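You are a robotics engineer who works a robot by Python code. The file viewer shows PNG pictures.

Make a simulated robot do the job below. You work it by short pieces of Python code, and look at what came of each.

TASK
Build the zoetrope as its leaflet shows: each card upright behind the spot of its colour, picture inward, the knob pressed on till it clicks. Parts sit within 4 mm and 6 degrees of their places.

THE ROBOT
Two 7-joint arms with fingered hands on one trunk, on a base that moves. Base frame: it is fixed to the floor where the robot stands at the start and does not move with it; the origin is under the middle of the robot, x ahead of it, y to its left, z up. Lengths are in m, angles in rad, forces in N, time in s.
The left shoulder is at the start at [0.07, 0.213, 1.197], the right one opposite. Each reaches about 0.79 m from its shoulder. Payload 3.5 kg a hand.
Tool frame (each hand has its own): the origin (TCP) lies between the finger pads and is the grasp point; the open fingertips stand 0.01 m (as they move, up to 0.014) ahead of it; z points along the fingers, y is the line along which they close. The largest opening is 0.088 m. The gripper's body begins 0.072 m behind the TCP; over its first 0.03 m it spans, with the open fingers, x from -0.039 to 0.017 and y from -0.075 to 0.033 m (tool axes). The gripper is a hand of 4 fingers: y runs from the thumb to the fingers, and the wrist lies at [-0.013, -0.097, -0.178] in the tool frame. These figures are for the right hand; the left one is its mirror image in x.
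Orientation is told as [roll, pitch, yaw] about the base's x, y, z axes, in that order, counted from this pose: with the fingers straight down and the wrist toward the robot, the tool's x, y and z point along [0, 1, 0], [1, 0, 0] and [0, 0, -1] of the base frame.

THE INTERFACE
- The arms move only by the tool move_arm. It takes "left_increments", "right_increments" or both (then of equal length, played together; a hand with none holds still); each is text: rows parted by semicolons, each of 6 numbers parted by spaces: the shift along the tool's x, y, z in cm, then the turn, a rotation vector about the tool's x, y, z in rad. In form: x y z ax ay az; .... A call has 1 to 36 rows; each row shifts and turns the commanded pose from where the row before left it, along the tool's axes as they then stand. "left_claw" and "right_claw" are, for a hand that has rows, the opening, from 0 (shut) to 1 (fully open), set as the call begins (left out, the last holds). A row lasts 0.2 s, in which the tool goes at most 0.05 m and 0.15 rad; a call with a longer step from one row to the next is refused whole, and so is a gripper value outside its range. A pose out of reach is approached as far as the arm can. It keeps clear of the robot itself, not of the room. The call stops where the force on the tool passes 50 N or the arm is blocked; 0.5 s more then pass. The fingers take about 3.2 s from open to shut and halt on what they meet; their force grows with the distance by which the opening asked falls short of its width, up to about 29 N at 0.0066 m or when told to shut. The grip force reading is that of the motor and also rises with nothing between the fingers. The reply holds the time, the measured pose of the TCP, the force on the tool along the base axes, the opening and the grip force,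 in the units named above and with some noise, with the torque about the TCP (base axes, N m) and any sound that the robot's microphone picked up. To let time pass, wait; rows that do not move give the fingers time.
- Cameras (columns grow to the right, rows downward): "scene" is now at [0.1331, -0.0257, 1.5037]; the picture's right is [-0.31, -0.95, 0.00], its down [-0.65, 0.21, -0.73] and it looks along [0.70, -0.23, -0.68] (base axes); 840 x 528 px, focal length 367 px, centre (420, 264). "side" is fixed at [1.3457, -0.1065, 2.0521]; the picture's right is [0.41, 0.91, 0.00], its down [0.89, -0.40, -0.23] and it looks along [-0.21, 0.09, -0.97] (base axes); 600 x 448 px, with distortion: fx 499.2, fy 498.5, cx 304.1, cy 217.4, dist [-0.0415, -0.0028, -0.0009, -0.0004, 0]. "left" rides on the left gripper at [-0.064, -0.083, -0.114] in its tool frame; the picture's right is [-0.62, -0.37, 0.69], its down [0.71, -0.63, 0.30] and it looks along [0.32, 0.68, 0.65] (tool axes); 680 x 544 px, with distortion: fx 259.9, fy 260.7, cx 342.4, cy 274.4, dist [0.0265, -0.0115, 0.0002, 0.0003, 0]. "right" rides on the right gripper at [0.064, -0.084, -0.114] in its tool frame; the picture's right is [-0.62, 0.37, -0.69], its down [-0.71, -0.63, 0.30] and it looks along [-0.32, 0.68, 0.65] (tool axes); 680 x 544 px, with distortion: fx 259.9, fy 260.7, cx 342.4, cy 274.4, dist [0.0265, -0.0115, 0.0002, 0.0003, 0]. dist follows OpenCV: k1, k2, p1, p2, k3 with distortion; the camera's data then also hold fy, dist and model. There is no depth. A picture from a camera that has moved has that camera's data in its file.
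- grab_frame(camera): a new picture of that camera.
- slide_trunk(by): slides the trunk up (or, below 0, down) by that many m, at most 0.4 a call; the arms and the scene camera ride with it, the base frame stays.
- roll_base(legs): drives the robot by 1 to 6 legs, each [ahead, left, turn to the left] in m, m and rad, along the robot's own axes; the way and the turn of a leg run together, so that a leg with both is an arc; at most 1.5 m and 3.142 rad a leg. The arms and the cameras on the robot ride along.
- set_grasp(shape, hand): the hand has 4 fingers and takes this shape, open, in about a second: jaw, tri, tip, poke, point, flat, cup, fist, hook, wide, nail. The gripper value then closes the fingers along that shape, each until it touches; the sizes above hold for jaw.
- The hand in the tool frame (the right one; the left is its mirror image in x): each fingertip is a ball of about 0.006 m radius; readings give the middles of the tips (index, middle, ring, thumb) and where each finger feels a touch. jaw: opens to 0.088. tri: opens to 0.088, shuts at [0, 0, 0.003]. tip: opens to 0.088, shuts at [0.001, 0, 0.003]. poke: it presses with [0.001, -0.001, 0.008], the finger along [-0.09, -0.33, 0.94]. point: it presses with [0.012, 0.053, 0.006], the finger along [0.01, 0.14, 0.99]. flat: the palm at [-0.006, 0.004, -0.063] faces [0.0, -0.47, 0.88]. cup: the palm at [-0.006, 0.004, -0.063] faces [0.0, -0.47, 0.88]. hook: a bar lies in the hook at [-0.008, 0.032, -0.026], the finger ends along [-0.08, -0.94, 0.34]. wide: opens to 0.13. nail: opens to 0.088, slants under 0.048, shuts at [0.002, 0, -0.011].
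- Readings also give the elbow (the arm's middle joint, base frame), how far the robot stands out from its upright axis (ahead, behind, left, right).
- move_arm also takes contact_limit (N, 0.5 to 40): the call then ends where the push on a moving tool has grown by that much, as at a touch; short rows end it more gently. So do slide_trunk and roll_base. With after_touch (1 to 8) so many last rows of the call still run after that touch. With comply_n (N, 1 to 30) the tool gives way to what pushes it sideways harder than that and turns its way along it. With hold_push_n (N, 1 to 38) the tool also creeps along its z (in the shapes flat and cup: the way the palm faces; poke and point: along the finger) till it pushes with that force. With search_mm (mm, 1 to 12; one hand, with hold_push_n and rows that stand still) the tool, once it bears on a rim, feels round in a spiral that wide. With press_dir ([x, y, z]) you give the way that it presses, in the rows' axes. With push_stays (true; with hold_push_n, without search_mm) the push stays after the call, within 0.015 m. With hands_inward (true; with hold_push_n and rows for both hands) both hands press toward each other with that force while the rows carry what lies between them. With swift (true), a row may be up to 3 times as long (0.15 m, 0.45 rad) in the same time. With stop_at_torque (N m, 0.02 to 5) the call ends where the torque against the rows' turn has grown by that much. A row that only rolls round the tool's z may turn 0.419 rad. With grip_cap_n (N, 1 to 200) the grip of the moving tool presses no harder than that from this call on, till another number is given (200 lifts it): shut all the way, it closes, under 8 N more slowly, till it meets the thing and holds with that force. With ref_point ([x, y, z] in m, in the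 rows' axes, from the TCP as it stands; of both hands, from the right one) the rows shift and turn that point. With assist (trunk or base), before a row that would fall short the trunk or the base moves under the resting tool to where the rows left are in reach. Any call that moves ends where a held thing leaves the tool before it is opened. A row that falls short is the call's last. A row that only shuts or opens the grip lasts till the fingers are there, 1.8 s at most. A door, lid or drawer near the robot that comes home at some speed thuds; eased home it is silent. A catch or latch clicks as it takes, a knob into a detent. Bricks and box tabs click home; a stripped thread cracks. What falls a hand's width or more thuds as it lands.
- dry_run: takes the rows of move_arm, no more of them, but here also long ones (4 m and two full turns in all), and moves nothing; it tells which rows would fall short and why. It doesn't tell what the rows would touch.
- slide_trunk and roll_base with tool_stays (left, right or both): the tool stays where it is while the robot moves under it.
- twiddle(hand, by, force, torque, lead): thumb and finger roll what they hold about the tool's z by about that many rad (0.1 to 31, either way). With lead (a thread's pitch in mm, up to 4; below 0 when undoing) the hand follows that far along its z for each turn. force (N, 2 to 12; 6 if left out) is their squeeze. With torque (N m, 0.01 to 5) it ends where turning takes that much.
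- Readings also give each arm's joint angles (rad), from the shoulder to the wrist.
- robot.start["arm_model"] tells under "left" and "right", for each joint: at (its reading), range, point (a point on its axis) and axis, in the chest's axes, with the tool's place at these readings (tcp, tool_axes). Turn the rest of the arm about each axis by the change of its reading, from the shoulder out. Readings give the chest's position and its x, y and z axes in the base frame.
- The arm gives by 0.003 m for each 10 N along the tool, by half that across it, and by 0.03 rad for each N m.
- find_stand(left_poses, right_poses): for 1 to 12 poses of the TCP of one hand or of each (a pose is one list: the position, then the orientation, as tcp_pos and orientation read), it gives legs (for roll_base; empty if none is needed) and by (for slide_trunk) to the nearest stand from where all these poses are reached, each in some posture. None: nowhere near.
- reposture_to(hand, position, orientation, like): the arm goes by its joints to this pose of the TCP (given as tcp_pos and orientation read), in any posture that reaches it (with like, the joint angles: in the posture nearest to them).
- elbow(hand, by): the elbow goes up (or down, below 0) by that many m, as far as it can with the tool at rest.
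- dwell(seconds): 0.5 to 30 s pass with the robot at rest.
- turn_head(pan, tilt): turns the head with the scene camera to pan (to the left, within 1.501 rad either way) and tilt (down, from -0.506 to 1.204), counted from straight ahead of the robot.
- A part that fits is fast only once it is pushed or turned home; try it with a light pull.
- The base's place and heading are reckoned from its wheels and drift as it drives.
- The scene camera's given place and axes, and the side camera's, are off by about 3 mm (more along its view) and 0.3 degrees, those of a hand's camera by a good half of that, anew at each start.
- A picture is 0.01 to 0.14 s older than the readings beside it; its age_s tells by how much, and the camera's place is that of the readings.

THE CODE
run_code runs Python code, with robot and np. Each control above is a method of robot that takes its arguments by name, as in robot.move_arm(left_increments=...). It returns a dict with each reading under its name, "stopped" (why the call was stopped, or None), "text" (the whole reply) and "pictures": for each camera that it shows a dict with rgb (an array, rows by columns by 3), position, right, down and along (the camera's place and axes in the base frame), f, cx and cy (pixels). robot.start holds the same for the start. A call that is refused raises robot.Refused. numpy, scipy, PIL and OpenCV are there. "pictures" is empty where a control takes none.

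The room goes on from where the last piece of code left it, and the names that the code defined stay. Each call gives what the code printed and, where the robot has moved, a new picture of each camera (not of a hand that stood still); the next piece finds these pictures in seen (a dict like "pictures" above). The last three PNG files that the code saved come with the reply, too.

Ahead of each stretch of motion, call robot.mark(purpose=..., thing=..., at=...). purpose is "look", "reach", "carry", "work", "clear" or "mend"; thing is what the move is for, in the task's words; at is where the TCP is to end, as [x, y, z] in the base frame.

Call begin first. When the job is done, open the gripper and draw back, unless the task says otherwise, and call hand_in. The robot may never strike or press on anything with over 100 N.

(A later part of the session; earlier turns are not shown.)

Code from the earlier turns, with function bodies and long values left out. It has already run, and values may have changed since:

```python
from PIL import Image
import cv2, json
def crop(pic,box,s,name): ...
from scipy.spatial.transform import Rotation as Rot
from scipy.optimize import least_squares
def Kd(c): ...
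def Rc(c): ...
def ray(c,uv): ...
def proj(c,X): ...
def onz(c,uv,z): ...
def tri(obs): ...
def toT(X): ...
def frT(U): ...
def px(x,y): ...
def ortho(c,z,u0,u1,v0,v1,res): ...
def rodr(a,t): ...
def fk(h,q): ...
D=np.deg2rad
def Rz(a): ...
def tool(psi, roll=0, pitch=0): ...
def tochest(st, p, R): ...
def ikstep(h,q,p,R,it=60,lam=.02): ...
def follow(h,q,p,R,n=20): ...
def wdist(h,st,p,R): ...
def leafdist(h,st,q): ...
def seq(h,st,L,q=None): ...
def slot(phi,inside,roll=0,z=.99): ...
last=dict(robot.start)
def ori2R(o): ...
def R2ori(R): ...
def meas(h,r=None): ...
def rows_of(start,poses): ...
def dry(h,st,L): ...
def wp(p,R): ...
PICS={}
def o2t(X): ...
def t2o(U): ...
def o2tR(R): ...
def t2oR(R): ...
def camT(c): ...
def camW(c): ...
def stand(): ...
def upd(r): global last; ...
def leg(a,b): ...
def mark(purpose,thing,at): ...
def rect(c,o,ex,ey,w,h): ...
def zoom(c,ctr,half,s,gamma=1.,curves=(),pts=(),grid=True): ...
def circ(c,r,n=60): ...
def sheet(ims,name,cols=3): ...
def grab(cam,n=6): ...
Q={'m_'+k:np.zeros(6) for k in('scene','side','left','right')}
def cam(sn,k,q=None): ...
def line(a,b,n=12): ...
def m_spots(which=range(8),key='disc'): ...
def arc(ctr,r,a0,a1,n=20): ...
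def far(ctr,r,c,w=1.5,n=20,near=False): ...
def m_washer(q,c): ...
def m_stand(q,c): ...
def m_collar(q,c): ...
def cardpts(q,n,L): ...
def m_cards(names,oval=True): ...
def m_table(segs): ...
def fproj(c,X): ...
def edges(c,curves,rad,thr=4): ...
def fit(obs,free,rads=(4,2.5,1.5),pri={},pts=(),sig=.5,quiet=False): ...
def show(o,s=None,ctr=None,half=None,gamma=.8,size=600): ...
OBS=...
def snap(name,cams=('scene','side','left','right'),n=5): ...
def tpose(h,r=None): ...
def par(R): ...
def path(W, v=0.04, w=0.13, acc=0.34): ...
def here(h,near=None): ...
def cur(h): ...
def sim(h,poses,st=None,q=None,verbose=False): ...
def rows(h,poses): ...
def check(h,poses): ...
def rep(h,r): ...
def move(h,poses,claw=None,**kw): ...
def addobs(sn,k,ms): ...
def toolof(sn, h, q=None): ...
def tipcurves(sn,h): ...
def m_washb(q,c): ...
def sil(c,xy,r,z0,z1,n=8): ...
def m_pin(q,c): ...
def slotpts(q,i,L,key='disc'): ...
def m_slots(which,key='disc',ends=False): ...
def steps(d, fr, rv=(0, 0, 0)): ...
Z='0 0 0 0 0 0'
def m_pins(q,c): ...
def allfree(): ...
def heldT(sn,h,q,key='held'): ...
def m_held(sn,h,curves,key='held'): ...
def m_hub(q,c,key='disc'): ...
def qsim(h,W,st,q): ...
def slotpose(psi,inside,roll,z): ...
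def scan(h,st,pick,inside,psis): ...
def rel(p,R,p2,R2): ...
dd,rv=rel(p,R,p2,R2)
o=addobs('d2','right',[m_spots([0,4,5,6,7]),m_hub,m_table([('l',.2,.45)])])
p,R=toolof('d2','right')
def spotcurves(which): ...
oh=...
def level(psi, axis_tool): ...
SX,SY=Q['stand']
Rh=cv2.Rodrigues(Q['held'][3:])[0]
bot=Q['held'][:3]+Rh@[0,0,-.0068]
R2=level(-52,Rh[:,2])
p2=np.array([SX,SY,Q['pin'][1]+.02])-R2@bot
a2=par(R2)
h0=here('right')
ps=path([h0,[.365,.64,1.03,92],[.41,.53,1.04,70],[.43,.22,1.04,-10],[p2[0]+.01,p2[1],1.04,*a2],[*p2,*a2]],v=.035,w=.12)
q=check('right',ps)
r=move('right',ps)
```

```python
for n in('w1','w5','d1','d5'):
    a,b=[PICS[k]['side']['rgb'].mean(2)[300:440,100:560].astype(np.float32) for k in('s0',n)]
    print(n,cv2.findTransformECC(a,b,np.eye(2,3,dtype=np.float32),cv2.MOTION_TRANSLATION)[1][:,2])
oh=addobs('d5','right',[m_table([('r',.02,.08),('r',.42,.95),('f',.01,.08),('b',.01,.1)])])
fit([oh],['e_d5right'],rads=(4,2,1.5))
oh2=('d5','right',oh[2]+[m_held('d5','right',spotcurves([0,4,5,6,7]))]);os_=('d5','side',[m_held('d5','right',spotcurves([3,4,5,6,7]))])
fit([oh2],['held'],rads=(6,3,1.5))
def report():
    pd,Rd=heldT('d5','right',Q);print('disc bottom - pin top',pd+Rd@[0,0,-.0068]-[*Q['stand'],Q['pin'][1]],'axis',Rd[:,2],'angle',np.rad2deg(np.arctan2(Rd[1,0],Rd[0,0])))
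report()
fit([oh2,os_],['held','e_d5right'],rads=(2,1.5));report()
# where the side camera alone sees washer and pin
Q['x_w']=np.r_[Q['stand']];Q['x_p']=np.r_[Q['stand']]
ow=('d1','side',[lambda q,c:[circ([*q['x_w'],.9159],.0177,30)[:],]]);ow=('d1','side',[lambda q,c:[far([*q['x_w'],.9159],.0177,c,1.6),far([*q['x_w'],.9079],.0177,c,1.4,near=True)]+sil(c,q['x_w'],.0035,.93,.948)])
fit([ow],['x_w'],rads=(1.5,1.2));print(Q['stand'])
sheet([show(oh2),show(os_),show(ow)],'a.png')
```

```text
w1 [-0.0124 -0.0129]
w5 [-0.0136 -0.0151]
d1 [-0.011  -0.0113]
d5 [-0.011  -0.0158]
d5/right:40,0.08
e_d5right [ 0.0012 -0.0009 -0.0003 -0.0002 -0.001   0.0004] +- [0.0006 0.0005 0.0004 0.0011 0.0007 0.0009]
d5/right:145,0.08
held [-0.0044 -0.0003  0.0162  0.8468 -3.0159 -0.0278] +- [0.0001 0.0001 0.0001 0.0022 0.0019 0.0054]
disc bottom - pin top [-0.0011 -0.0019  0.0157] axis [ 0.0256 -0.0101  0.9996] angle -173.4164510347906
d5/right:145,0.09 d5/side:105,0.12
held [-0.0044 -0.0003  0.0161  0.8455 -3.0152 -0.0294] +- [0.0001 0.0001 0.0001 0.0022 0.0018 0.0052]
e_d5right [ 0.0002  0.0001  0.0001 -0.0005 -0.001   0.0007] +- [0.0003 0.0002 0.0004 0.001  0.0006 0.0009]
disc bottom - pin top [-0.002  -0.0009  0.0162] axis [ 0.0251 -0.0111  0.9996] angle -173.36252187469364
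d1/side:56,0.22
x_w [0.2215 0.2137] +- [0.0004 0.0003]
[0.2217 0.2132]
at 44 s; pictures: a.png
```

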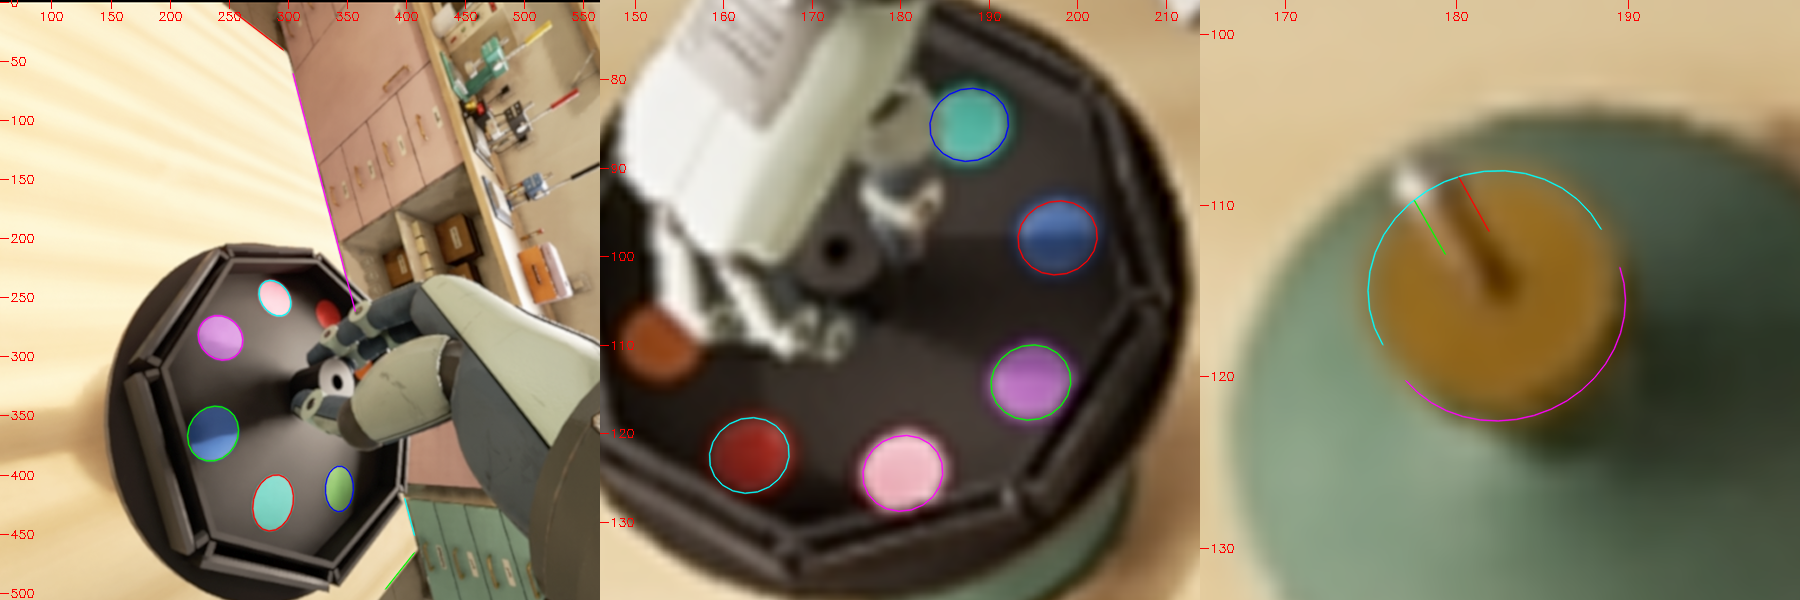

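```python
PINXY=np.array([.2216,.2135])
def disc_step(sn,dz):
    p,R=toolof(sn,'right');Rh=cv2.Rodrigues(Q['held'][3:])[0];bot=Q['held'][:3]+Rh@[0,0,-.0068]
    R2=level(par(R)[0],Rh[:,2]);return rel(p,R,np.r_[PINXY,Q['pin'][1]+dz]-R2@bot,R2)
dd,rv=disc_step('d5',.004);print(dd,rv)
r=move('right',steps(dd,[1,1.5,1],rv))
def disc_meas(sn):
    s=snap(sn,('right','side'),8)
    oh=addobs(sn,'right',[m_table([('r',.02,.06),('r',.42,.95),('f',.01,.06),('b',.01,.1)])]);fit([oh],['e_'+sn+'right'],rads=(4,2,1.5),quiet=True)
    oh2=(sn,'right',oh[2]+[m_held(sn,'right',spotcurves([0,4,5,6,7]))]);os_=(sn,'side',[m_held(sn,'right',spotcurves([3,4,5,6,7]))])
    fit([oh2],['held'],rads=(6,3,1.5),quiet=True);fit([oh2,os_],['held','e_'+sn+'right'],rads=(2,1.5))
    pd,Rd=heldT(sn,'right',Q);print('disc bottom - pin top',pd+Rd@[0,0,-.0068]-[*PINXY,Q['pin'][1]],'axis',Rd[:,2],'angle',np.rad2deg(np.arctan2(Rd[1,0],Rd[0,0])))
disc_meas('d6')
```

```text
[ 0.0023 -0.0002  0.0121] [-0.0242  0.013   0.0002]
t 44.8 stop None at [  0.226    0.2174   0.9783 -51.9818  -0.8594  -0.6303] F [-0.0425  0.5081 -1.9   ] T [-0.01, -0.01, 0.01] gap 0.0131 grip 19.7 
  q [2.325, 0.674, -1.257, 2.358, -0.148, 0.576, 0.77] elbow [0.1871 0.442  1.4091] {'right_touch': [[0.0055, 0.0066, 0.003], [-0.0053, 0.0103, 0.0031], None, [-0.002, -0.0117, 0.0017]], "right joints allow a turn about the tool's z of": [2.618, -4.189]}
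d6/right:66,0.09 d6/side:55,0.66
held [-0.0021 -0.0035  0.0111  0.8871 -3.0142 -0.115 ] +- [0.0002 0.0002 0.0003 0.006  0.0034 0.0103]
e_d6right [ 0.0017 -0.001  -0.0015 -0.      0.      0.0001] +- [0.0005 0.0004 0.0004 0.001  0.0006 0.0008]
disc bottom - pin top [0.0014 0.005  0.0083] axis [ 0.0327 -0.0504  0.9982] angle -174.7883781855523
at 45 s; pictures: scene, right, side
```

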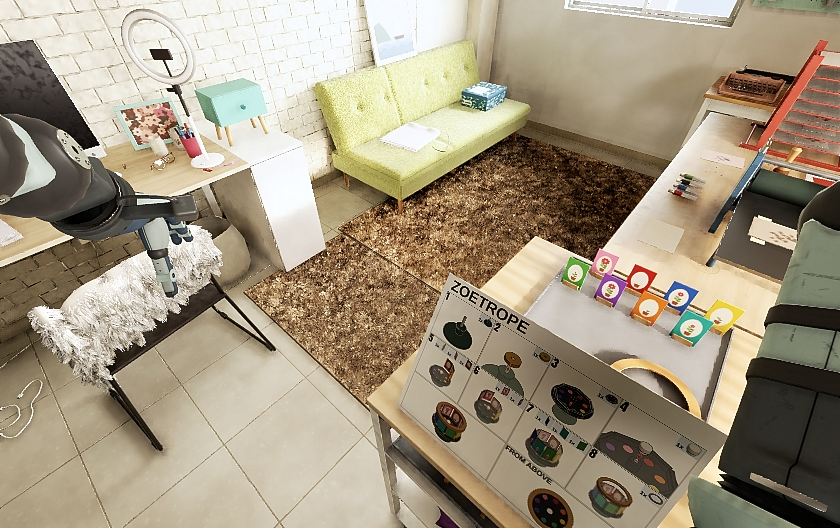

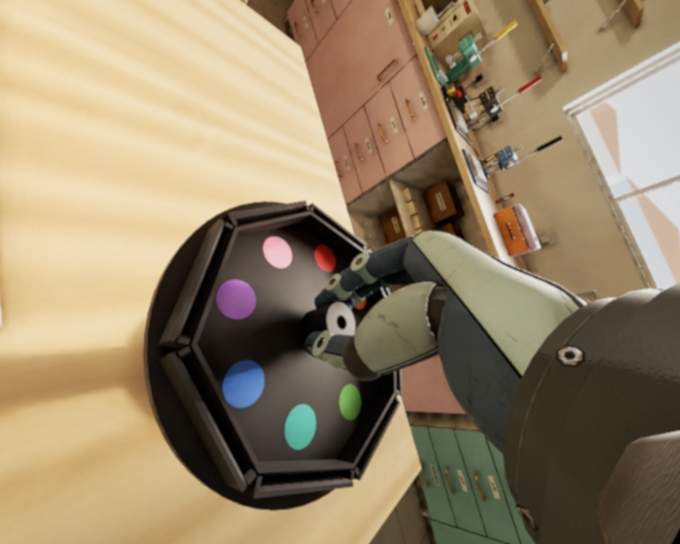

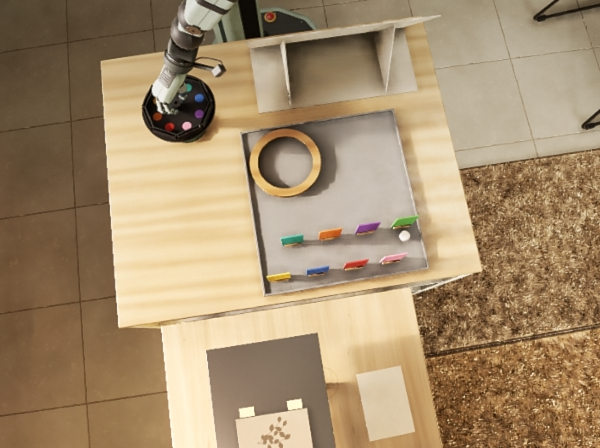

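```python
print(last['right_fingertips'],PICS['d5']['r']['right_fingertips'])
sn='d6';Q['e_d6right']=np.zeros(6)
oh=[o for o in OBS if o[0]=='d6'][0];fit([oh],['e_d6right'],rads=(4,2,1.5))
def spotc(i): return np.array([Q['spot'][0]*np.cos(i*np.pi/4),Q['spot'][0]*np.sin(i*np.pi/4),0])
def pnp_held(sn,h,pairs,key='held'):
    c=cam(sn,h)
    def f(x):
        p,R=heldT(sn,h,{**Q,key:x},key);return np.concatenate([fproj(c,(R@X+p)[None])[0]-uv for X,uv in pairs])
    s=least_squares(f,Q[key],x_scale=.001);Q[key]=s.x;print('pnp',s.x,np.abs(s.fun).max())
pnp_held('d6','right',[(spotc(0),(349,402)),(spotc(3),(324,258)),(spotc(4),(277,252)),(spotc(5),(236,299)),(spotc(6),(244,383)),(spotc(7),(300,426))])
oh2=(sn,'right',oh[2]+[m_held(sn,'right',spotcurves([0,3,4,5,6,7]))]);os_=(sn,'side',[m_held(sn,'right',spotcurves([2,3,4,5,6]))])
fit([oh2],['held'],rads=(3,1.5));fit([oh2,os_],['held','e_'+sn+'right'],rads=(2,1.5))
pd,Rd=heldT(sn,'right',Q);print('disc bottom - pin top',pd+Rd@[0,0,-.0068]-[*PINXY,Q['pin'][1]],'axis',Rd[:,2],'angle',np.rad2deg(np.arctan2(Rd[1,0],Rd[0,0])))
sheet([show(oh2),show(os_)]+[zoom(cam(n,'right'),(335,315),50,6,gamma=.6) for n in('d4','d5','d6')],'a.png')
```

```text
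[[0.0074, 0.009, 0.0031], [-0.0049, 0.0142, 0.0031], [-0.0203, -0.0031, -0.0549], [-0.002, -0.0145, 0.0021]] [[0.0073, 0.0095, 0.0022], [-0.0072, 0.0134, 0.0036], [-0.0203, -0.0031, -0.0549], [-0.0004, -0.0147, 0.0017]]
d6/right:40,0.08
e_d6right [ 0.0012 -0.0012 -0.0016  0.0002 -0.0004  0.0004] +- [0.0006 0.0005 0.0004 0.0011 0.0007 0.0009]
pnp [-0.004  -0.001   0.0166  0.5641 -3.0496 -0.0429] 0.4260456570597171
d6/right:166,0.09
held [-0.0042 -0.0005  0.0162  0.5645 -3.0551 -0.0271] +- [0.0001 0.0001 0.0001 0.0019 0.0018 0.0035]
d6/right:166,0.10 d6/side:105,0.09
held [-0.0042 -0.0006  0.0161  0.5644 -3.0545 -0.0276] +- [0.0001 0.0001 0.0001 0.0018 0.0018 0.0034]
e_d6right [ 0.0004 -0.0006 -0.0013  0.0001 -0.0007  0.0008] +- [0.0003 0.0002 0.0004 0.001  0.0005 0.0009]
disc bottom - pin top [0.0009 0.0015 0.0035] axis [-0.0203 -0.0155  0.9997] angle -162.90649904574073
at 45 s; pictures: a.png
```

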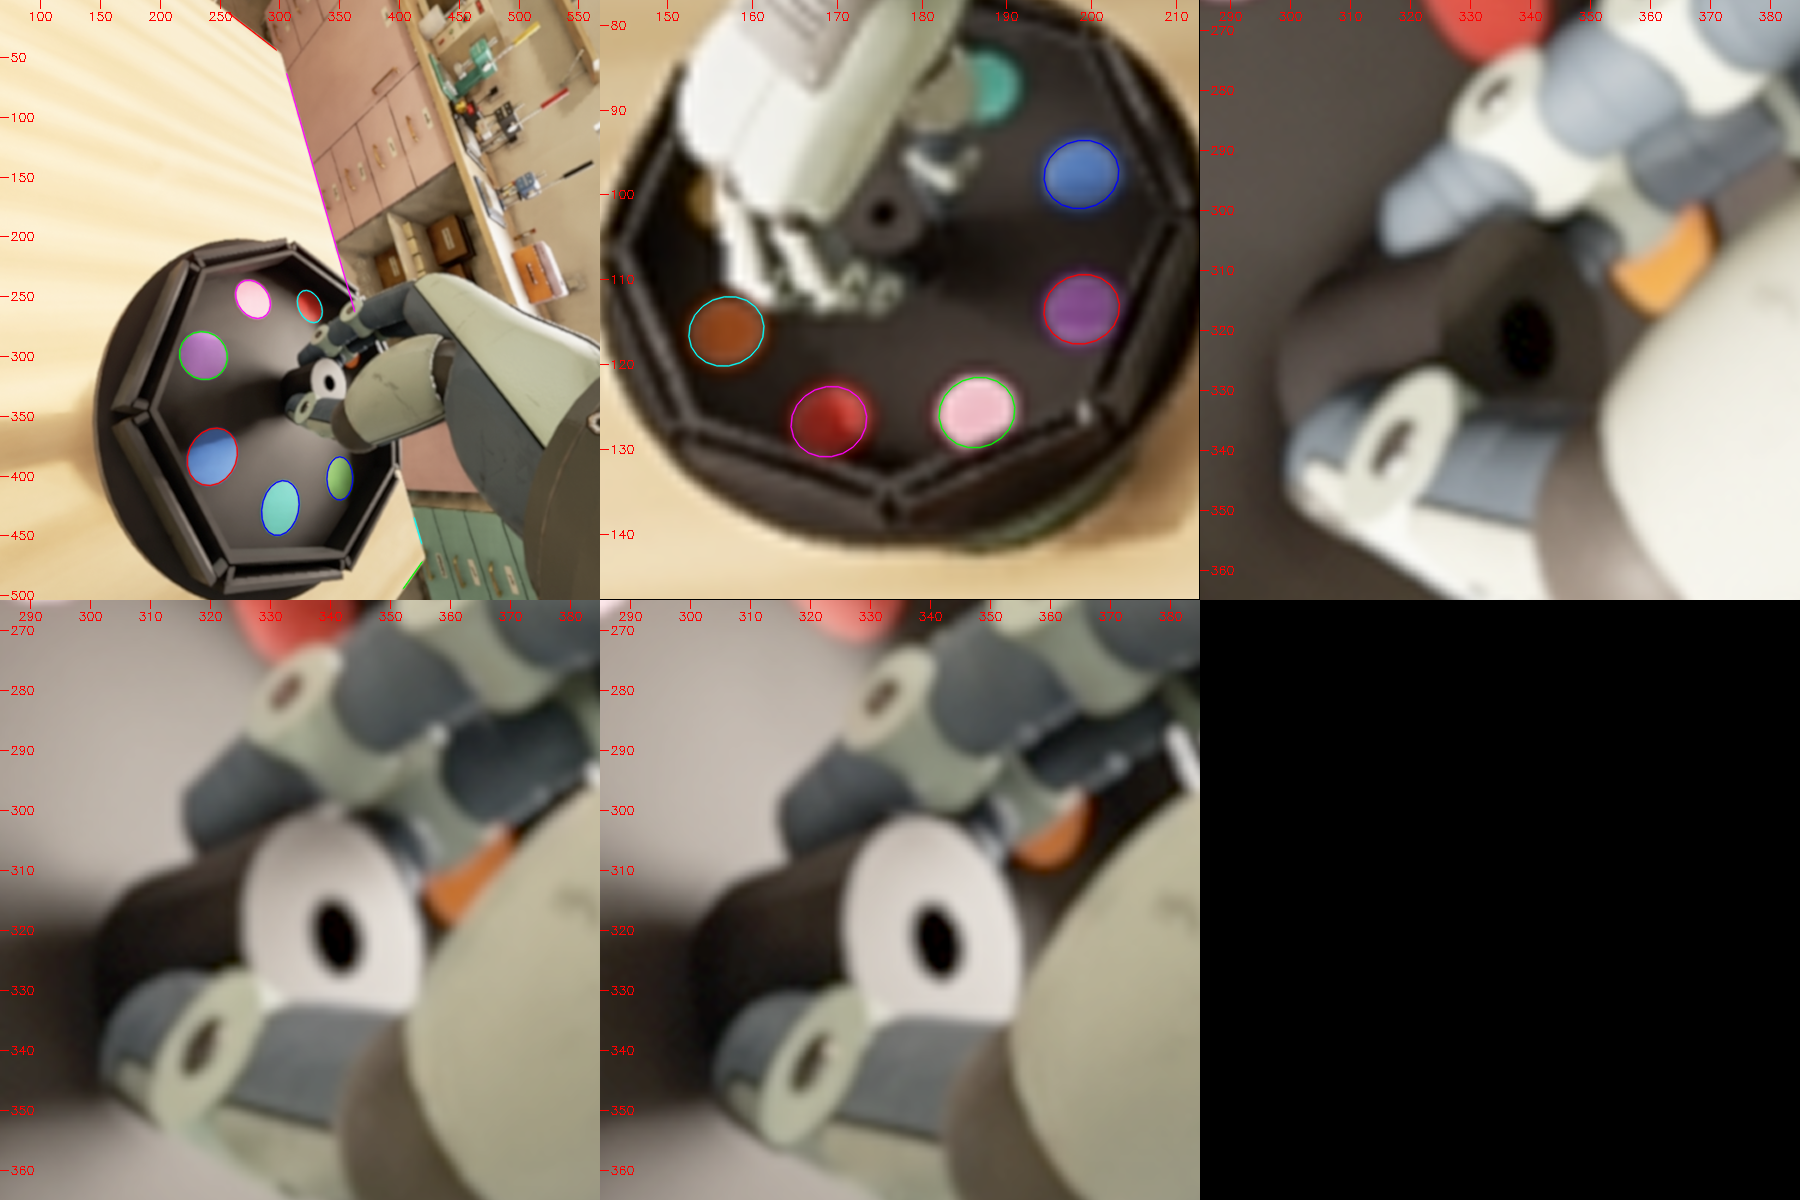

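```python
p,R=toolof('d6','right');lat=R.T@[-.0008,-.0014,0];dn=R.T@[0,0,-1.]
rw=steps(lat+dn*.001,[1,1])+'; '+steps(dn*.0415,[1.5,1.5,1.5,2,2,3,4,5,5,5,4,2.5,1.5,1.5,1.5])
r=move('right',rw,contact_limit=4)
s=snap('d7',('right','side'),8)
Image.fromarray(zoom(cam('d7','right'),(335,315),50,8,gamma=.6)).save('a.png')
```

```text
t 46.6 stop stopped in row 7 (right hand): the force on the tool changed by as much as was asked; the commanded pose now lies on the row's line, as far along as the tool got at [  0.2268   0.2155   0.9746 -51.98    -0.8594  -0.5157] F [-0.7409 -0.3179 -0.5   ] T [0.03, 0.0, 0.01] gap 0.0122 grip 19.7 
  q [2.316, 0.688, -1.246, 2.347, -0.143, 0.581, 0.775] elbow [0.1887 0.4405 1.4041] {'right_touch': [[0.0056, 0.0076, 0.0028], [-0.0052, 0.0095, 0.0024], None, [0.0011, -0.0118, 0.0015]], "right joints allow a turn about the tool's z of": [2.618, -4.189], 'stopped in row 7 (right hand)': "the force on the tool changed by as much as was asked; the commanded pose now lies on the row's line, as far along as the tool got"}
at 47 s; pictures: scene, right, side, a.png
```

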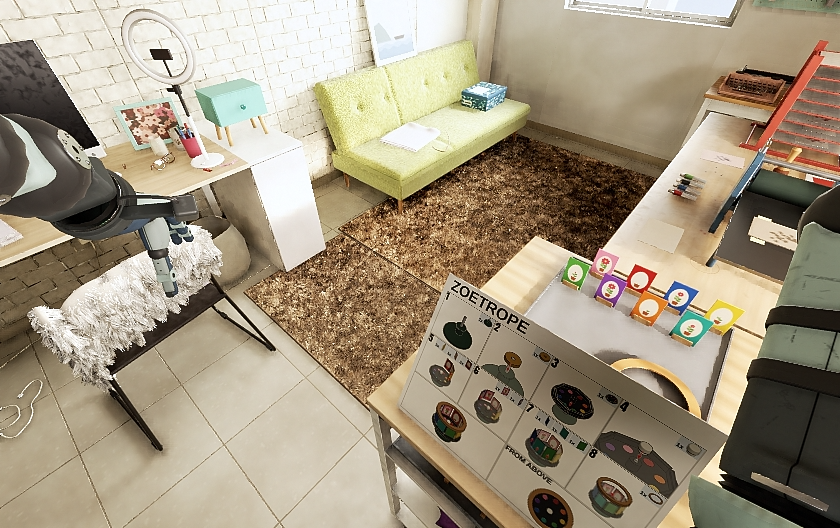

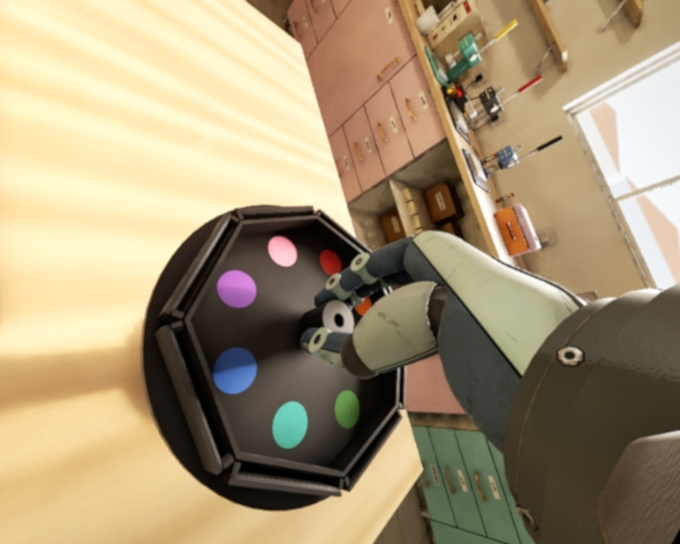

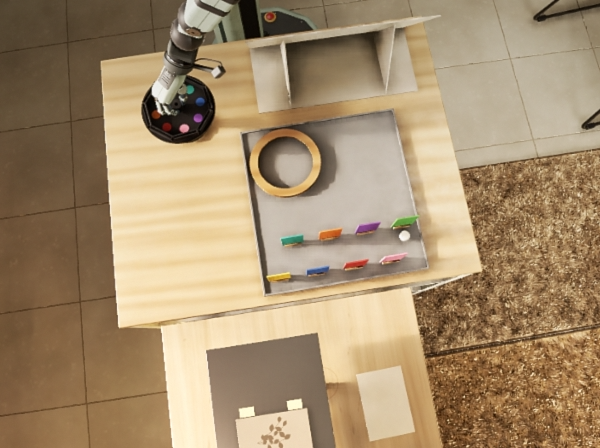

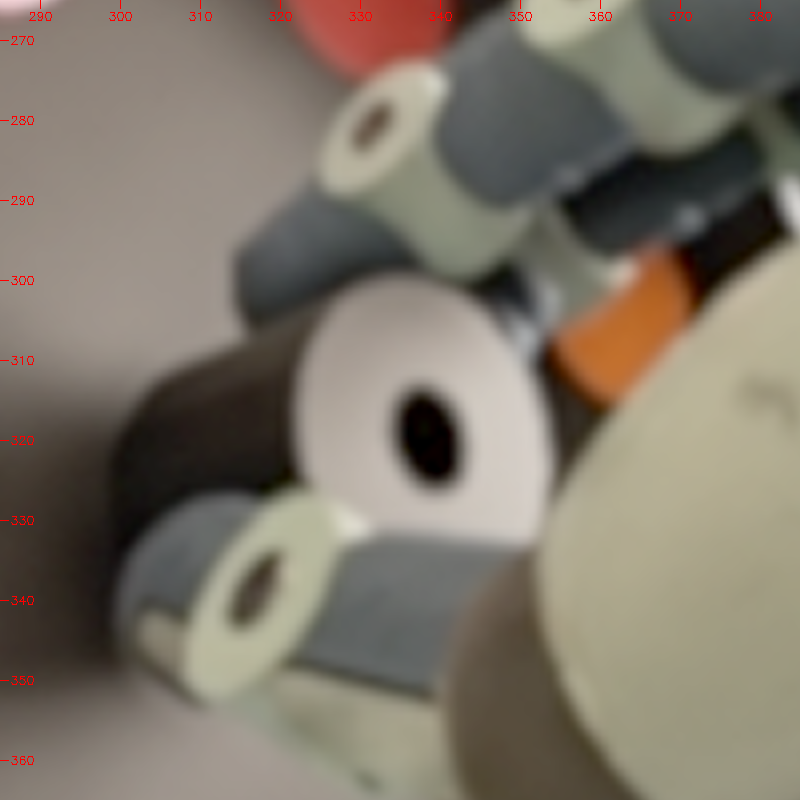

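```python
print(last['right_fingertips'])
sn='d7'
oh=addobs(sn,'right',[m_table([('r',.02,.06),('r',.42,.95),('f',.01,.06),('b',.01,.1)])]);fit([oh],['e_'+sn+'right'],rads=(4,2,1.5),quiet=True)
pnp_held(sn,'right',[(spotc(0),(347,409)),(spotc(4),(282,251)),(spotc(5),(236,288)),(spotc(6),(235,370)),(spotc(7),(290,424))])
oh2=(sn,'right',oh[2]+[m_held(sn,'right',spotcurves([0,4,5,6,7]))]);os_=(sn,'side',[m_held(sn,'right',spotcurves([3,4,5,6]))])
fit([oh2],['held'],rads=(3,1.5),quiet=True);fit([oh2,os_],['held','e_'+sn+'right'],rads=(2,1.5))
pd,Rd=heldT(sn,'right',Q);print('disc bottom - pin top',pd+Rd@[0,0,-.0068]-[*PINXY,Q['pin'][1]],'axis',Rd[:,2],'angle',np.rad2deg(np.arctan2(Rd[1,0],Rd[0,0])))
```

```text
[[0.008, 0.0101, 0.0025], [-0.0059, 0.013, 0.0027], [-0.0203, -0.0031, -0.0549], [0.0009, -0.0146, 0.0021]]
pnp [-0.0032 -0.0013  0.0158  0.78   -3.0814 -0.0029] 0.35414608726460983
d7/right:144,0.13 d7/side:84,0.10
held [-0.0035 -0.0008  0.016   0.7755 -3.0778  0.0099] +- [0.0001 0.0001 0.0001 0.0022 0.0019 0.0056]
e_d7right [ 0.0003  0.0007 -0.0013  0.0002 -0.0004  0.0009] +- [0.0003 0.0002 0.0004 0.001  0.0005 0.0008]
disc bottom - pin top [ 0.0015 -0.0002  0.0002] axis [0.0301 0.0359 0.9989] angle -170.29334354945925
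at 47 s; pictures: none, as the robot has not moved
```

```python
p,R=toolof('d7','right');lat=R.T@[-.0016,-.0001,0]
r=move('right',steps(lat,[1,1,1])+'; '+Z,hold_push_n=2)
print(r['text'].split('\n')[-1])
s=snap('d8',('right','side'),8)
```

```text
t 47.5 stop None at [  0.2248   0.215    0.9739 -51.98    -0.8594  -0.5157] F [ 0.0406  0.2199 -1.4   ] T [-0.02, 0.0, -0.01] gap 0.0127 grip 20.3 
  q [2.314, 0.696, -1.243, 2.351, -0.141, 0.592, 0.773] elbow [0.1918 0.4369 1.4036] {'right_touch': [[0.0072, 0.0073, 0.0031], [-0.0041, 0.0094, 0.0024], None, [0.0029, -0.0121, 0.0021]], "right joints allow a turn about the tool's z of": [2.618, -4.189]}
head pan, tilt: [-0.312, 0.745]
at 48 s; pictures: scene, side
```

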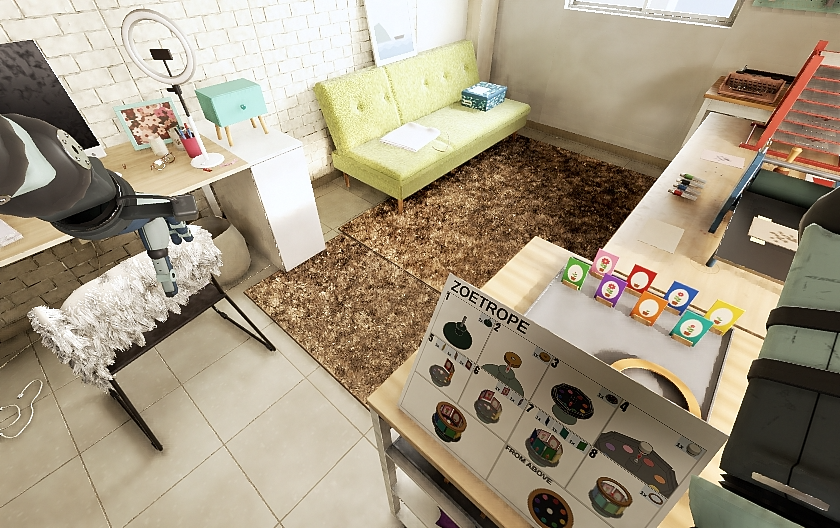

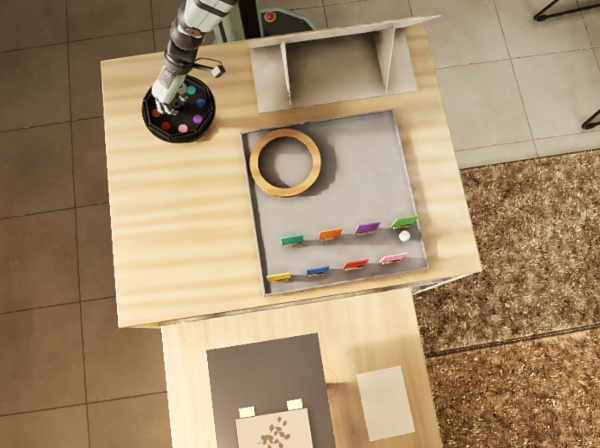

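```python
print(last['right_fingertips'])
def disc_meas(sn):
    oh=addobs(sn,'right',[m_table([('r',.02,.06),('r',.42,.95),('f',.01,.06),('b',.01,.1)])]);fit([oh],['e_'+sn+'right'],rads=(4,2,1.5),quiet=True)
    oh2=(sn,'right',oh[2]+[m_held(sn,'right',spotcurves([0,4,5,6,7]))]);os_=(sn,'side',[m_held(sn,'right',spotcurves([3,4,5,6]))])
    fit([oh2],['held'],rads=(14,10,6,3,1.5),quiet=True);fit([oh2,os_],['held','e_'+sn+'right'],rads=(2,1.5))
    pd,Rd=heldT(sn,'right',Q);print('disc bottom - pin top',pd+Rd@[0,0,-.0068]-[*PINXY,Q['pin'][1]],'axis',Rd[:,2],'angle',np.rad2deg(np.arctan2(Rd[1,0],Rd[0,0])))
    sheet([show(oh2),show(os_),zoom(cam(sn,'right'),(335,315),50,6,gamma=.6)],'a.png')
disc_meas('d8')
```

```text
[[0.008, 0.0101, 0.0025], [-0.0059, 0.013, 0.0027], [-0.0203, -0.0031, -0.0549], [0.0031, -0.015, 0.0015]]
d8/right:144,0.11 d8/side:84,0.09
held [-0.0026 -0.0009  0.0161  0.8842 -3.0445  0.0075] +- [0.0001 0.0001 0.0001 0.0022 0.0019 0.0055]
e_d8right [-0.0002 -0.0009 -0.0008 -0.0004  0.0003  0.0009] +- [0.0003 0.0002 0.0004 0.001  0.0005 0.0009]
disc bottom - pin top [-0.0001  0.0003 -0.0016] axis [0.0281 0.0329 0.9991] angle -174.4219710445819
at 48 s; pictures: a.png
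```

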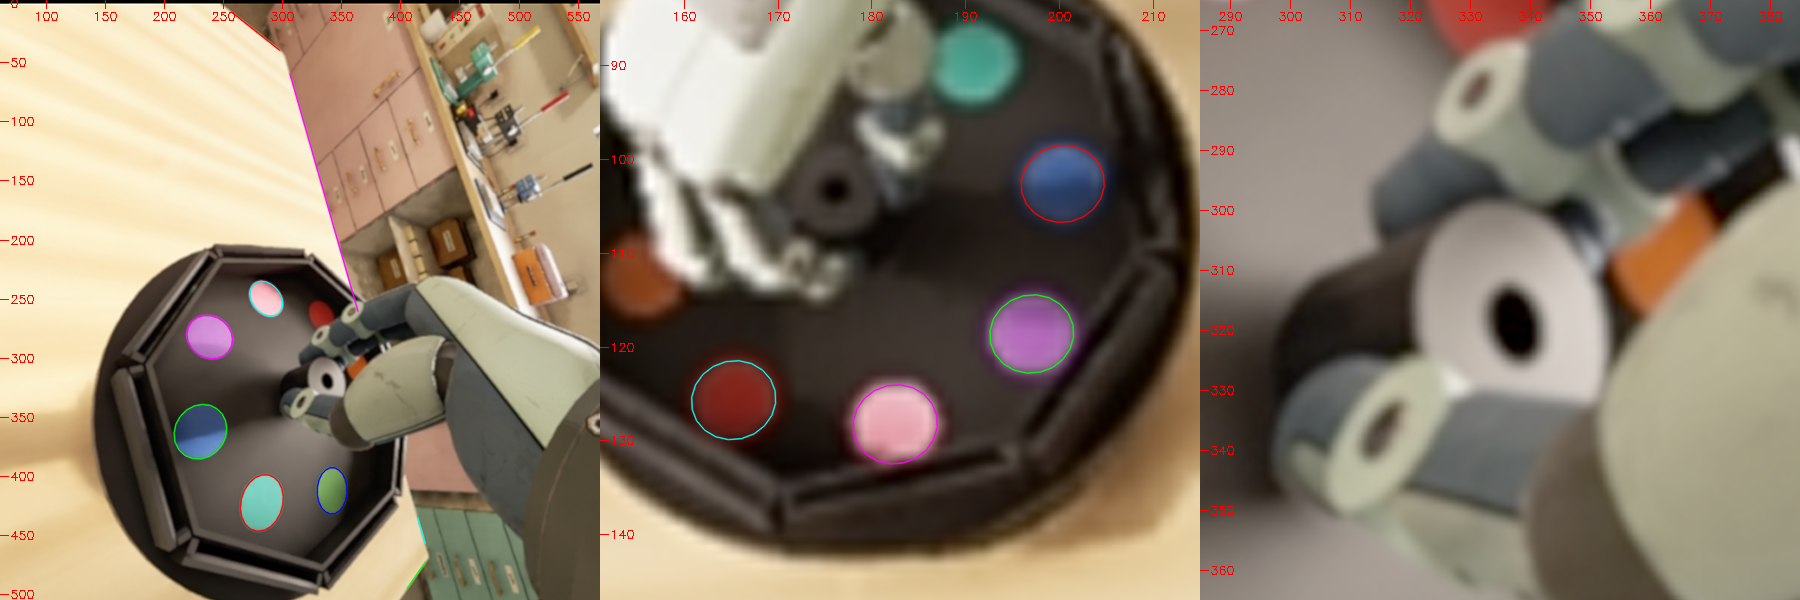

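```python
p,R=toolof('d8','right');lat=R.T@[-.0005,-.0008,0];dn=R.T@[0,0,-1.]
rv=R.T@np.array([.033,-.028,0])*.6
rw=rows_of((np.zeros(3),np.eye(3)),[(lat*min(1,z/.005)+dn*z,Rot.from_rotvec(rv*min(1,z/.005)).as_matrix()) for z in np.cumsum([1,2,2,3,4,5,5,5,4,2.5,1.5,1.5,1.5])/1000])
r=move('right',rw,contact_limit=5)
s=snap('d9',('right','side'),8);disc_meas('d9')
```

```text
t 50.7 stop stopped in row 13 (right hand): the force on the tool changed by as much as was asked; the commanded pose now lies on the row's line, as far along as the tool got at [  0.2243   0.2144   0.9397 -52.1379   0.6302  -0.573 ] F [-0.6209  1.0698  0.5   ] T [-0.02, -0.02, -0.01] gap 0.0128 grip 19.7 
  q [2.25, 0.812, -1.124, 2.29, -0.072, 0.672, 0.833] elbow [0.2032 0.4195 1.3725] {'right_touch': [[0.0063, 0.0075, 0.0027], [-0.0054, 0.0096, 0.0032], None, [-0.0001, -0.012, 0.0024]], "right joints allow a turn about the tool's z of": [2.618, -0.175], 'stopped in row 13 (right hand)': "the force on the tool changed by as much as was asked; the commanded pose now lies on the row's line, as far along as the tool got"}
d9/right:141,0.13 d9/side:84,0.11
held [-0.0035 -0.001   0.0159  0.8254 -3.0419 -0.0075] +- [0.0001 0.0001 0.0001 0.0022 0.0019 0.0054]
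e_d9right [ 0.0004 -0.0004  0.0003 -0.0009 -0.0005  0.0009] +- [0.0003 0.0002 0.0004 0.001  0.0005 0.0009]
disc bottom - pin top [ 0.0004 -0.0003 -0.0353] axis [-0.0023  0.0007  1.    ] angle -172.33734122456903
at 51 s; pictures: scene, right, side, a.png
```

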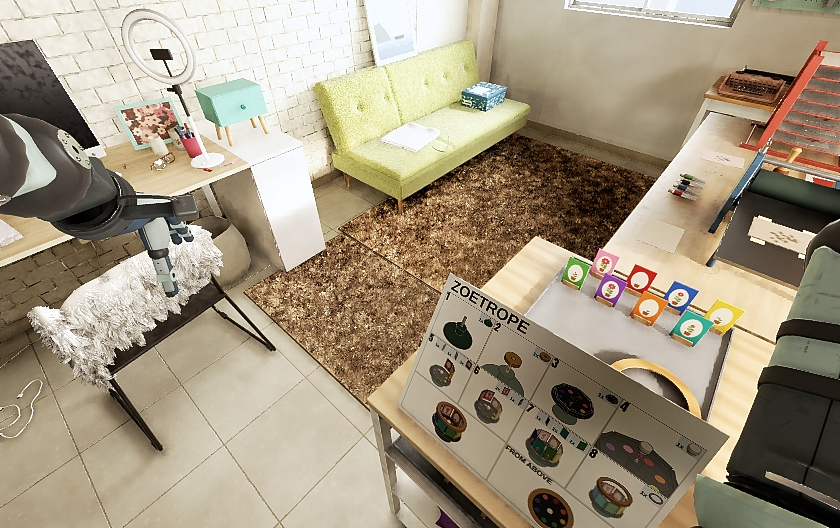

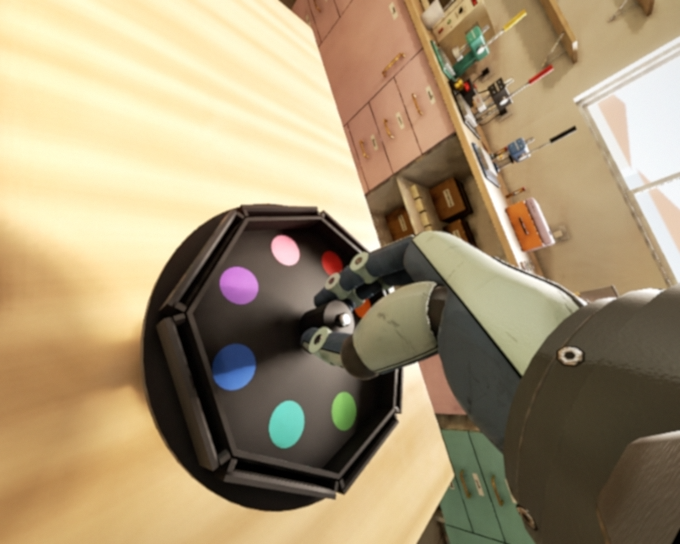

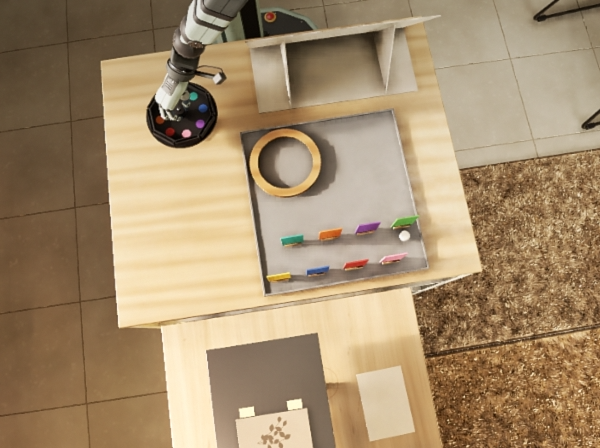

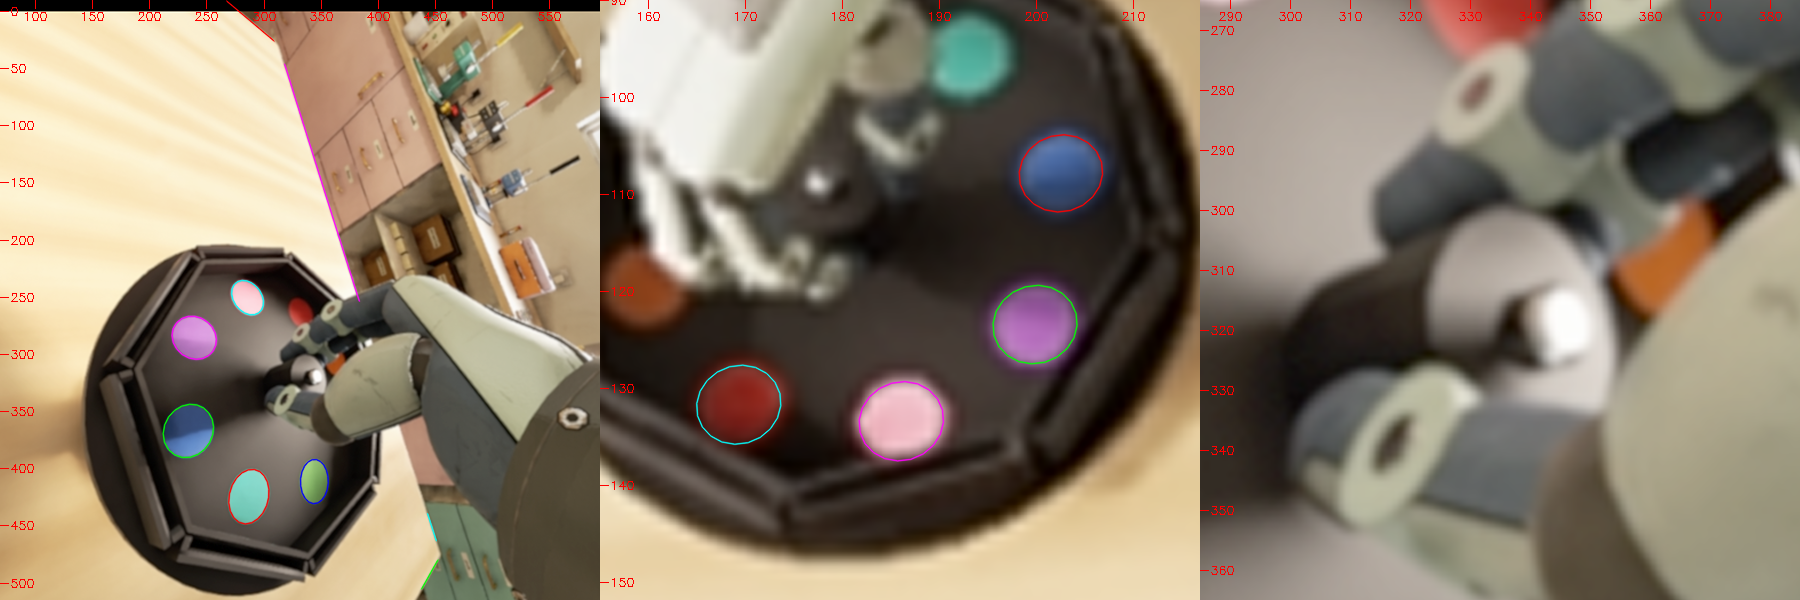

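```python
st=stand();tp=Rz(D(st[2]))@[.2,-.53,0]+[st[0],st[1],1.23];print(tp)
mark('clear','disc with the spots',tp)
r=move('right',Z,claw=.45)
h0=here('right')
ps=path([h0,[h0[0],h0[1]-.003,1.04,h0[3]],[*tp[:2],1.13,0],[*tp,15]]);q=check('right',ps)
r=move('right',ps)
s=snap('d10',('right','side','scene'))
def track(sts,n=8):
    out=[]
    for a,b in zip(sts[:-1],sts[1:]):
        l=leg(a,b)
        for t in np.linspace(0,1,n+1)[1:]:
            th=l[2]*t;V=np.eye(2)*t if abs(l[2])<1e-6 else np.array([[np.sin(th),np.cos(th)-1],[1-np.cos(th),np.sin(th)]])/l[2]
            d=Rz(D(a[2]))[:2,:2]@V@l[:2];out.append((a[0]+d[0],a[1]+d[1],a[2]+np.rad2deg(th)))
    return out
def tabledist(u,v):
    f=lambda a,b,c,d:np.hypot(max(a-u,0,u-b),max(c-v,0,v-d))
    return min(f(.003,.709,0,.88),f(.72,2.5,.10,.70))
def showtrack(sts):
    st=stand();rl={h:Rz(-D(st[2]))@(tpose(h)[0]-[st[0],st[1],0]) for h in('left','right')}
    for u,v,a in track(sts,5): print(f'{u:.2f} {v:.2f} {a:.0f} gap {tabledist(u,v)-.27:.3f}',*[np.round(Rz(D(a))@rl[h]+[u,v,0],2) for h in rl])
LST=(.48,1.2,-90,1.267)
route=[stand(),(-.36,.85,25),(-.02,1.27,-50),LST];showtrack(route)
Q['dp']=np.array([*PINXY,.9227,D(-172)])
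o=('d10','side',[m_spots(key='dp')]);fit([o],['dp'],pri={'dp':(Q['dp'].copy(),np.array([1,1,1e-4,1]))})
```

```text
[0.2691 0.3543 1.23  ]
t 52.2 stop None at [  0.2239   0.2144   0.9397 -51.9666   0.5729  -0.573 ] F [-0.0277  0.0961  0.2   ] T [-0.02, 0.05, 0.0] gap 0.0397 grip 0.0 
  q [2.25, 0.812, -1.124, 2.293, -0.073, 0.675, 0.833] elbow [0.2028 0.4182 1.3699] {'left_mean force': [0.1, -0.23, -0.18], 'right_mean force': [-0.24, 0.21, 0.4], "right joints allow a turn about the tool's z of": [2.618, -0.175]}
rows 13 err 0.0045 margin 0.04 wd 0.299 leaflet(up,fore,wrist,hand,cam) [0.204 0.112 0.109 0.103 0.073] q [ 2.42  0.14 -2.09  2.23 -1.43 -0.21 -0.29] elbow [0.076 0.522 1.493]
every row is in reach
t 55.9 stop None at [ 0.2709  0.3536  1.229  15.0066  0.1146 -0.0573] F [ 0.   0.  -0.6] T [0.0, 0.0, 0.01] gap 0.0399 grip 0.0 
  q [2.707, 0.038, -1.874, 2.243, -1.038, -0.288, -0.36] elbow [0.0229 0.4843 1.5389] {"right joints allow a turn about the tool's z of": [3.665, -1.047]}
-0.32 0.53 53 gap 0.056 [-0.12  1.05  1.27] [0.22 0.36 1.23]
-0.35 0.60 46 gap 0.080 [-0.08  1.1   1.27] [0.17 0.38 1.23]
-0.36 0.69 39 gap 0.094 [-0.04  1.15  1.27] [0.13 0.4  1.23]
-0.37 0.77 32 gap 0.098 [0.01 1.19 1.27] [0.09 0.42 1.23]
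-0.36 0.85 25 gap 0.093 [0.07 1.22 1.27] [0.05 0.45 1.23]
-0.34 0.96 10 gap 0.085 [0.17 1.21 1.27] [-0.05  0.48  1.23]
-0.29 1.07 -5 gap 0.083 [0.26 1.18 1.27] [-0.14  0.52  1.23]
-0.22 1.16 -20 gap 0.089 [0.34 1.12 1.27] [-0.22  0.59  1.23]
-0.13 1.23 -35 gap 0.102 [0.41 1.05 1.27] [-0.27  0.68  1.23]
-0.02 1.27 -50 gap 0.121 [0.45 0.95 1.27] [-0.3   0.77  1.23]
0.08 1.28 -58 gap 0.134 [0.5  0.91 1.27] [-0.26  0.83  1.23]
0.18 1.28 -66 gap 0.134 [0.55 0.85 1.27] [-0.22  0.89  1.23]
0.29 1.27 -74 gap 0.120 [0.59 0.79 1.27] [-0.17  0.93  1.23]
0.39 1.24 -82 gap 0.092 [0.62 0.73 1.27] [-0.11  0.97  1.23]
0.48 1.20 -90 gap 0.050 [0.64 0.66 1.27] [-0.05  1.    1.23]
d10/side:136,0.09
dp [ 0.2217  0.2135  0.9227 -3.006 ] +- [0.0002 0.0002 0.0001 0.0031]
at 56 s; pictures: scene, right, side
```

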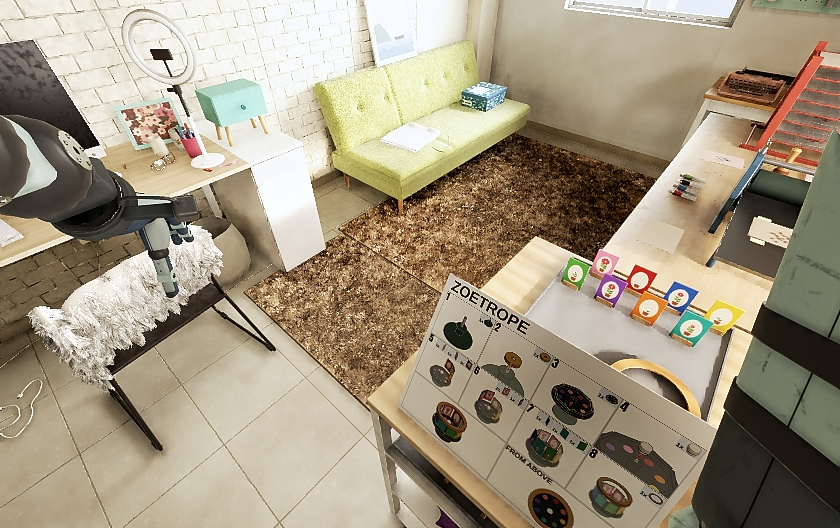

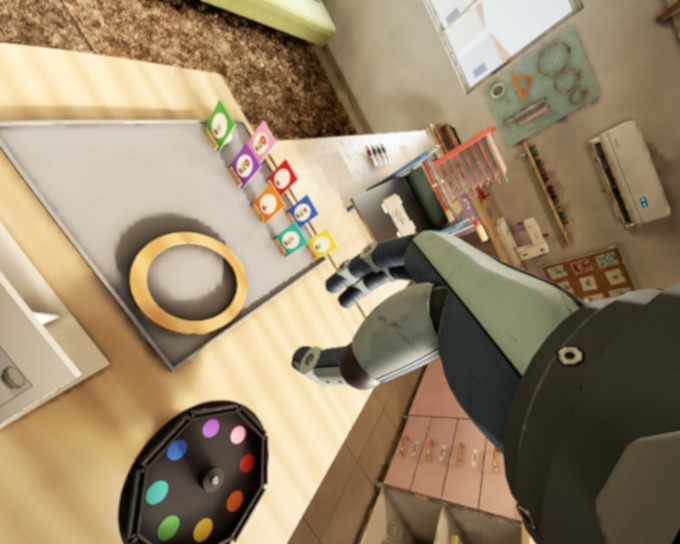

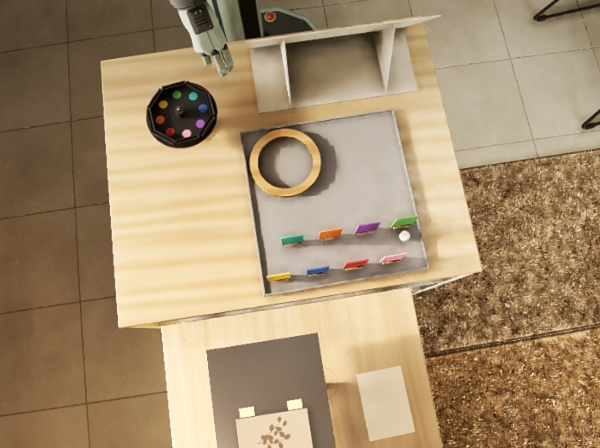

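```python
c=cam('d10','scene');print('chair feet',onz(c,(160,450),0),onz(c,(273,348),0),'desk',onz(c,(287,270),0),onz(c,(326,247),0))
def moved(h,st2):
    st=stand();h0=here(h);x=h0.copy();x[:3]=Rz(D(st2[2]-st[2]))@(h0[:3]-[st[0],st[1],st[3]])+[st2[0],st2[1],st2[3]];x[3]=(h0[3]-st[2]+180)%360-180+st2[2];return x
kn=onz(cam('d10','side'),px(1222,947),.884);print('knob',kn,Q['c_green'])
for LST in[(.48,1.2,-90,1.267),(.52,1.19,-90,1.267)]:
    g=Q['c_green'];print(LST)
    q=sim('left',path([moved('left',LST),[g[0],g[1],1.12,0],[g[0],g[1],.94,1]]),st=LST)
    q=sim('left',path([[g[0],g[1],.94,1],[g[0],g[1],1.15,0],[.74,.72,1.3,-45]]),st=LST,q=q)
    q=sim('right',path([moved('right',LST),[.3,.8,1.26,-110],[kn[0],kn[1],1.15,-90],[kn[0],kn[1],.88,-90]]),st=LST)
```

```text
chair feet [-0.4731  1.7282  0.    ] [0.1024 1.8162 0.    ] desk [0.4731 2.2526 0.    ] [0.7696 2.249  0.    ]
knob [0.5944 0.7045 0.884 ] [0.5672 0.7052 0.0234]
(0.48, 1.2, -90, 1.267)
rows 16 err 0.0061 margin 0.05 wd 0.496 leaflet(up,fore,wrist,hand,cam) [0.436 0.256 0.256 0.298 0.304] q [ 1.75 -0.34  0.65  1.08  1.41 -0.47  1.25] elbow [0.578 0.861 1.294]
rows 13 err 0.0055 margin 0.05 wd 0.396 leaflet(up,fore,wrist,hand,cam) [0.44  0.257 0.257 0.298 0.31 ] q [ 2.86  0.29  0.59  1.76  1.25 -0.48  0.19] elbow [0.762 1.032 1.537]
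rows 26 err 0.1310 margin 0.04 wd 0.502 leaflet(up,fore,wrist,hand,cam) [0.246 0.249 0.205 0.085 0.085] q [ 1.52 -0.36  0.97  1.14  1.01  0.45  0.  ] elbow [0.394 0.867 1.239]
(0.52, 1.19, -90, 1.267)
rows 16 err 0.0230 margin 0.06 wd 0.507 leaflet(up,fore,wrist,hand,cam) [0.475 0.284 0.284 0.318 0.319] q [ 1.77 -0.33  0.75  1.16  1.4  -0.42  1.34] elbow [0.618 0.852 1.302]
rows 13 err 0.0224 margin 0.04 wd 0.391 leaflet(up,fore,wrist,hand,cam) [0.48  0.286 0.286 0.318 0.325] q [ 2.87  0.21  0.66  1.79  1.25 -0.53  0.28] elbow [0.778 1.024 1.543]
rows 25 err 0.1259 margin 0.04 wd 0.472 leaflet(up,fore,wrist,hand,cam) [0.288 0.262 0.211 0.098 0.098] q [ 1.7  -0.36  0.74  1.4   0.88  0.37  0.26] elbow [0.43  0.854 1.281]
at 56 s; pictures: none, as the robot has not moved
```

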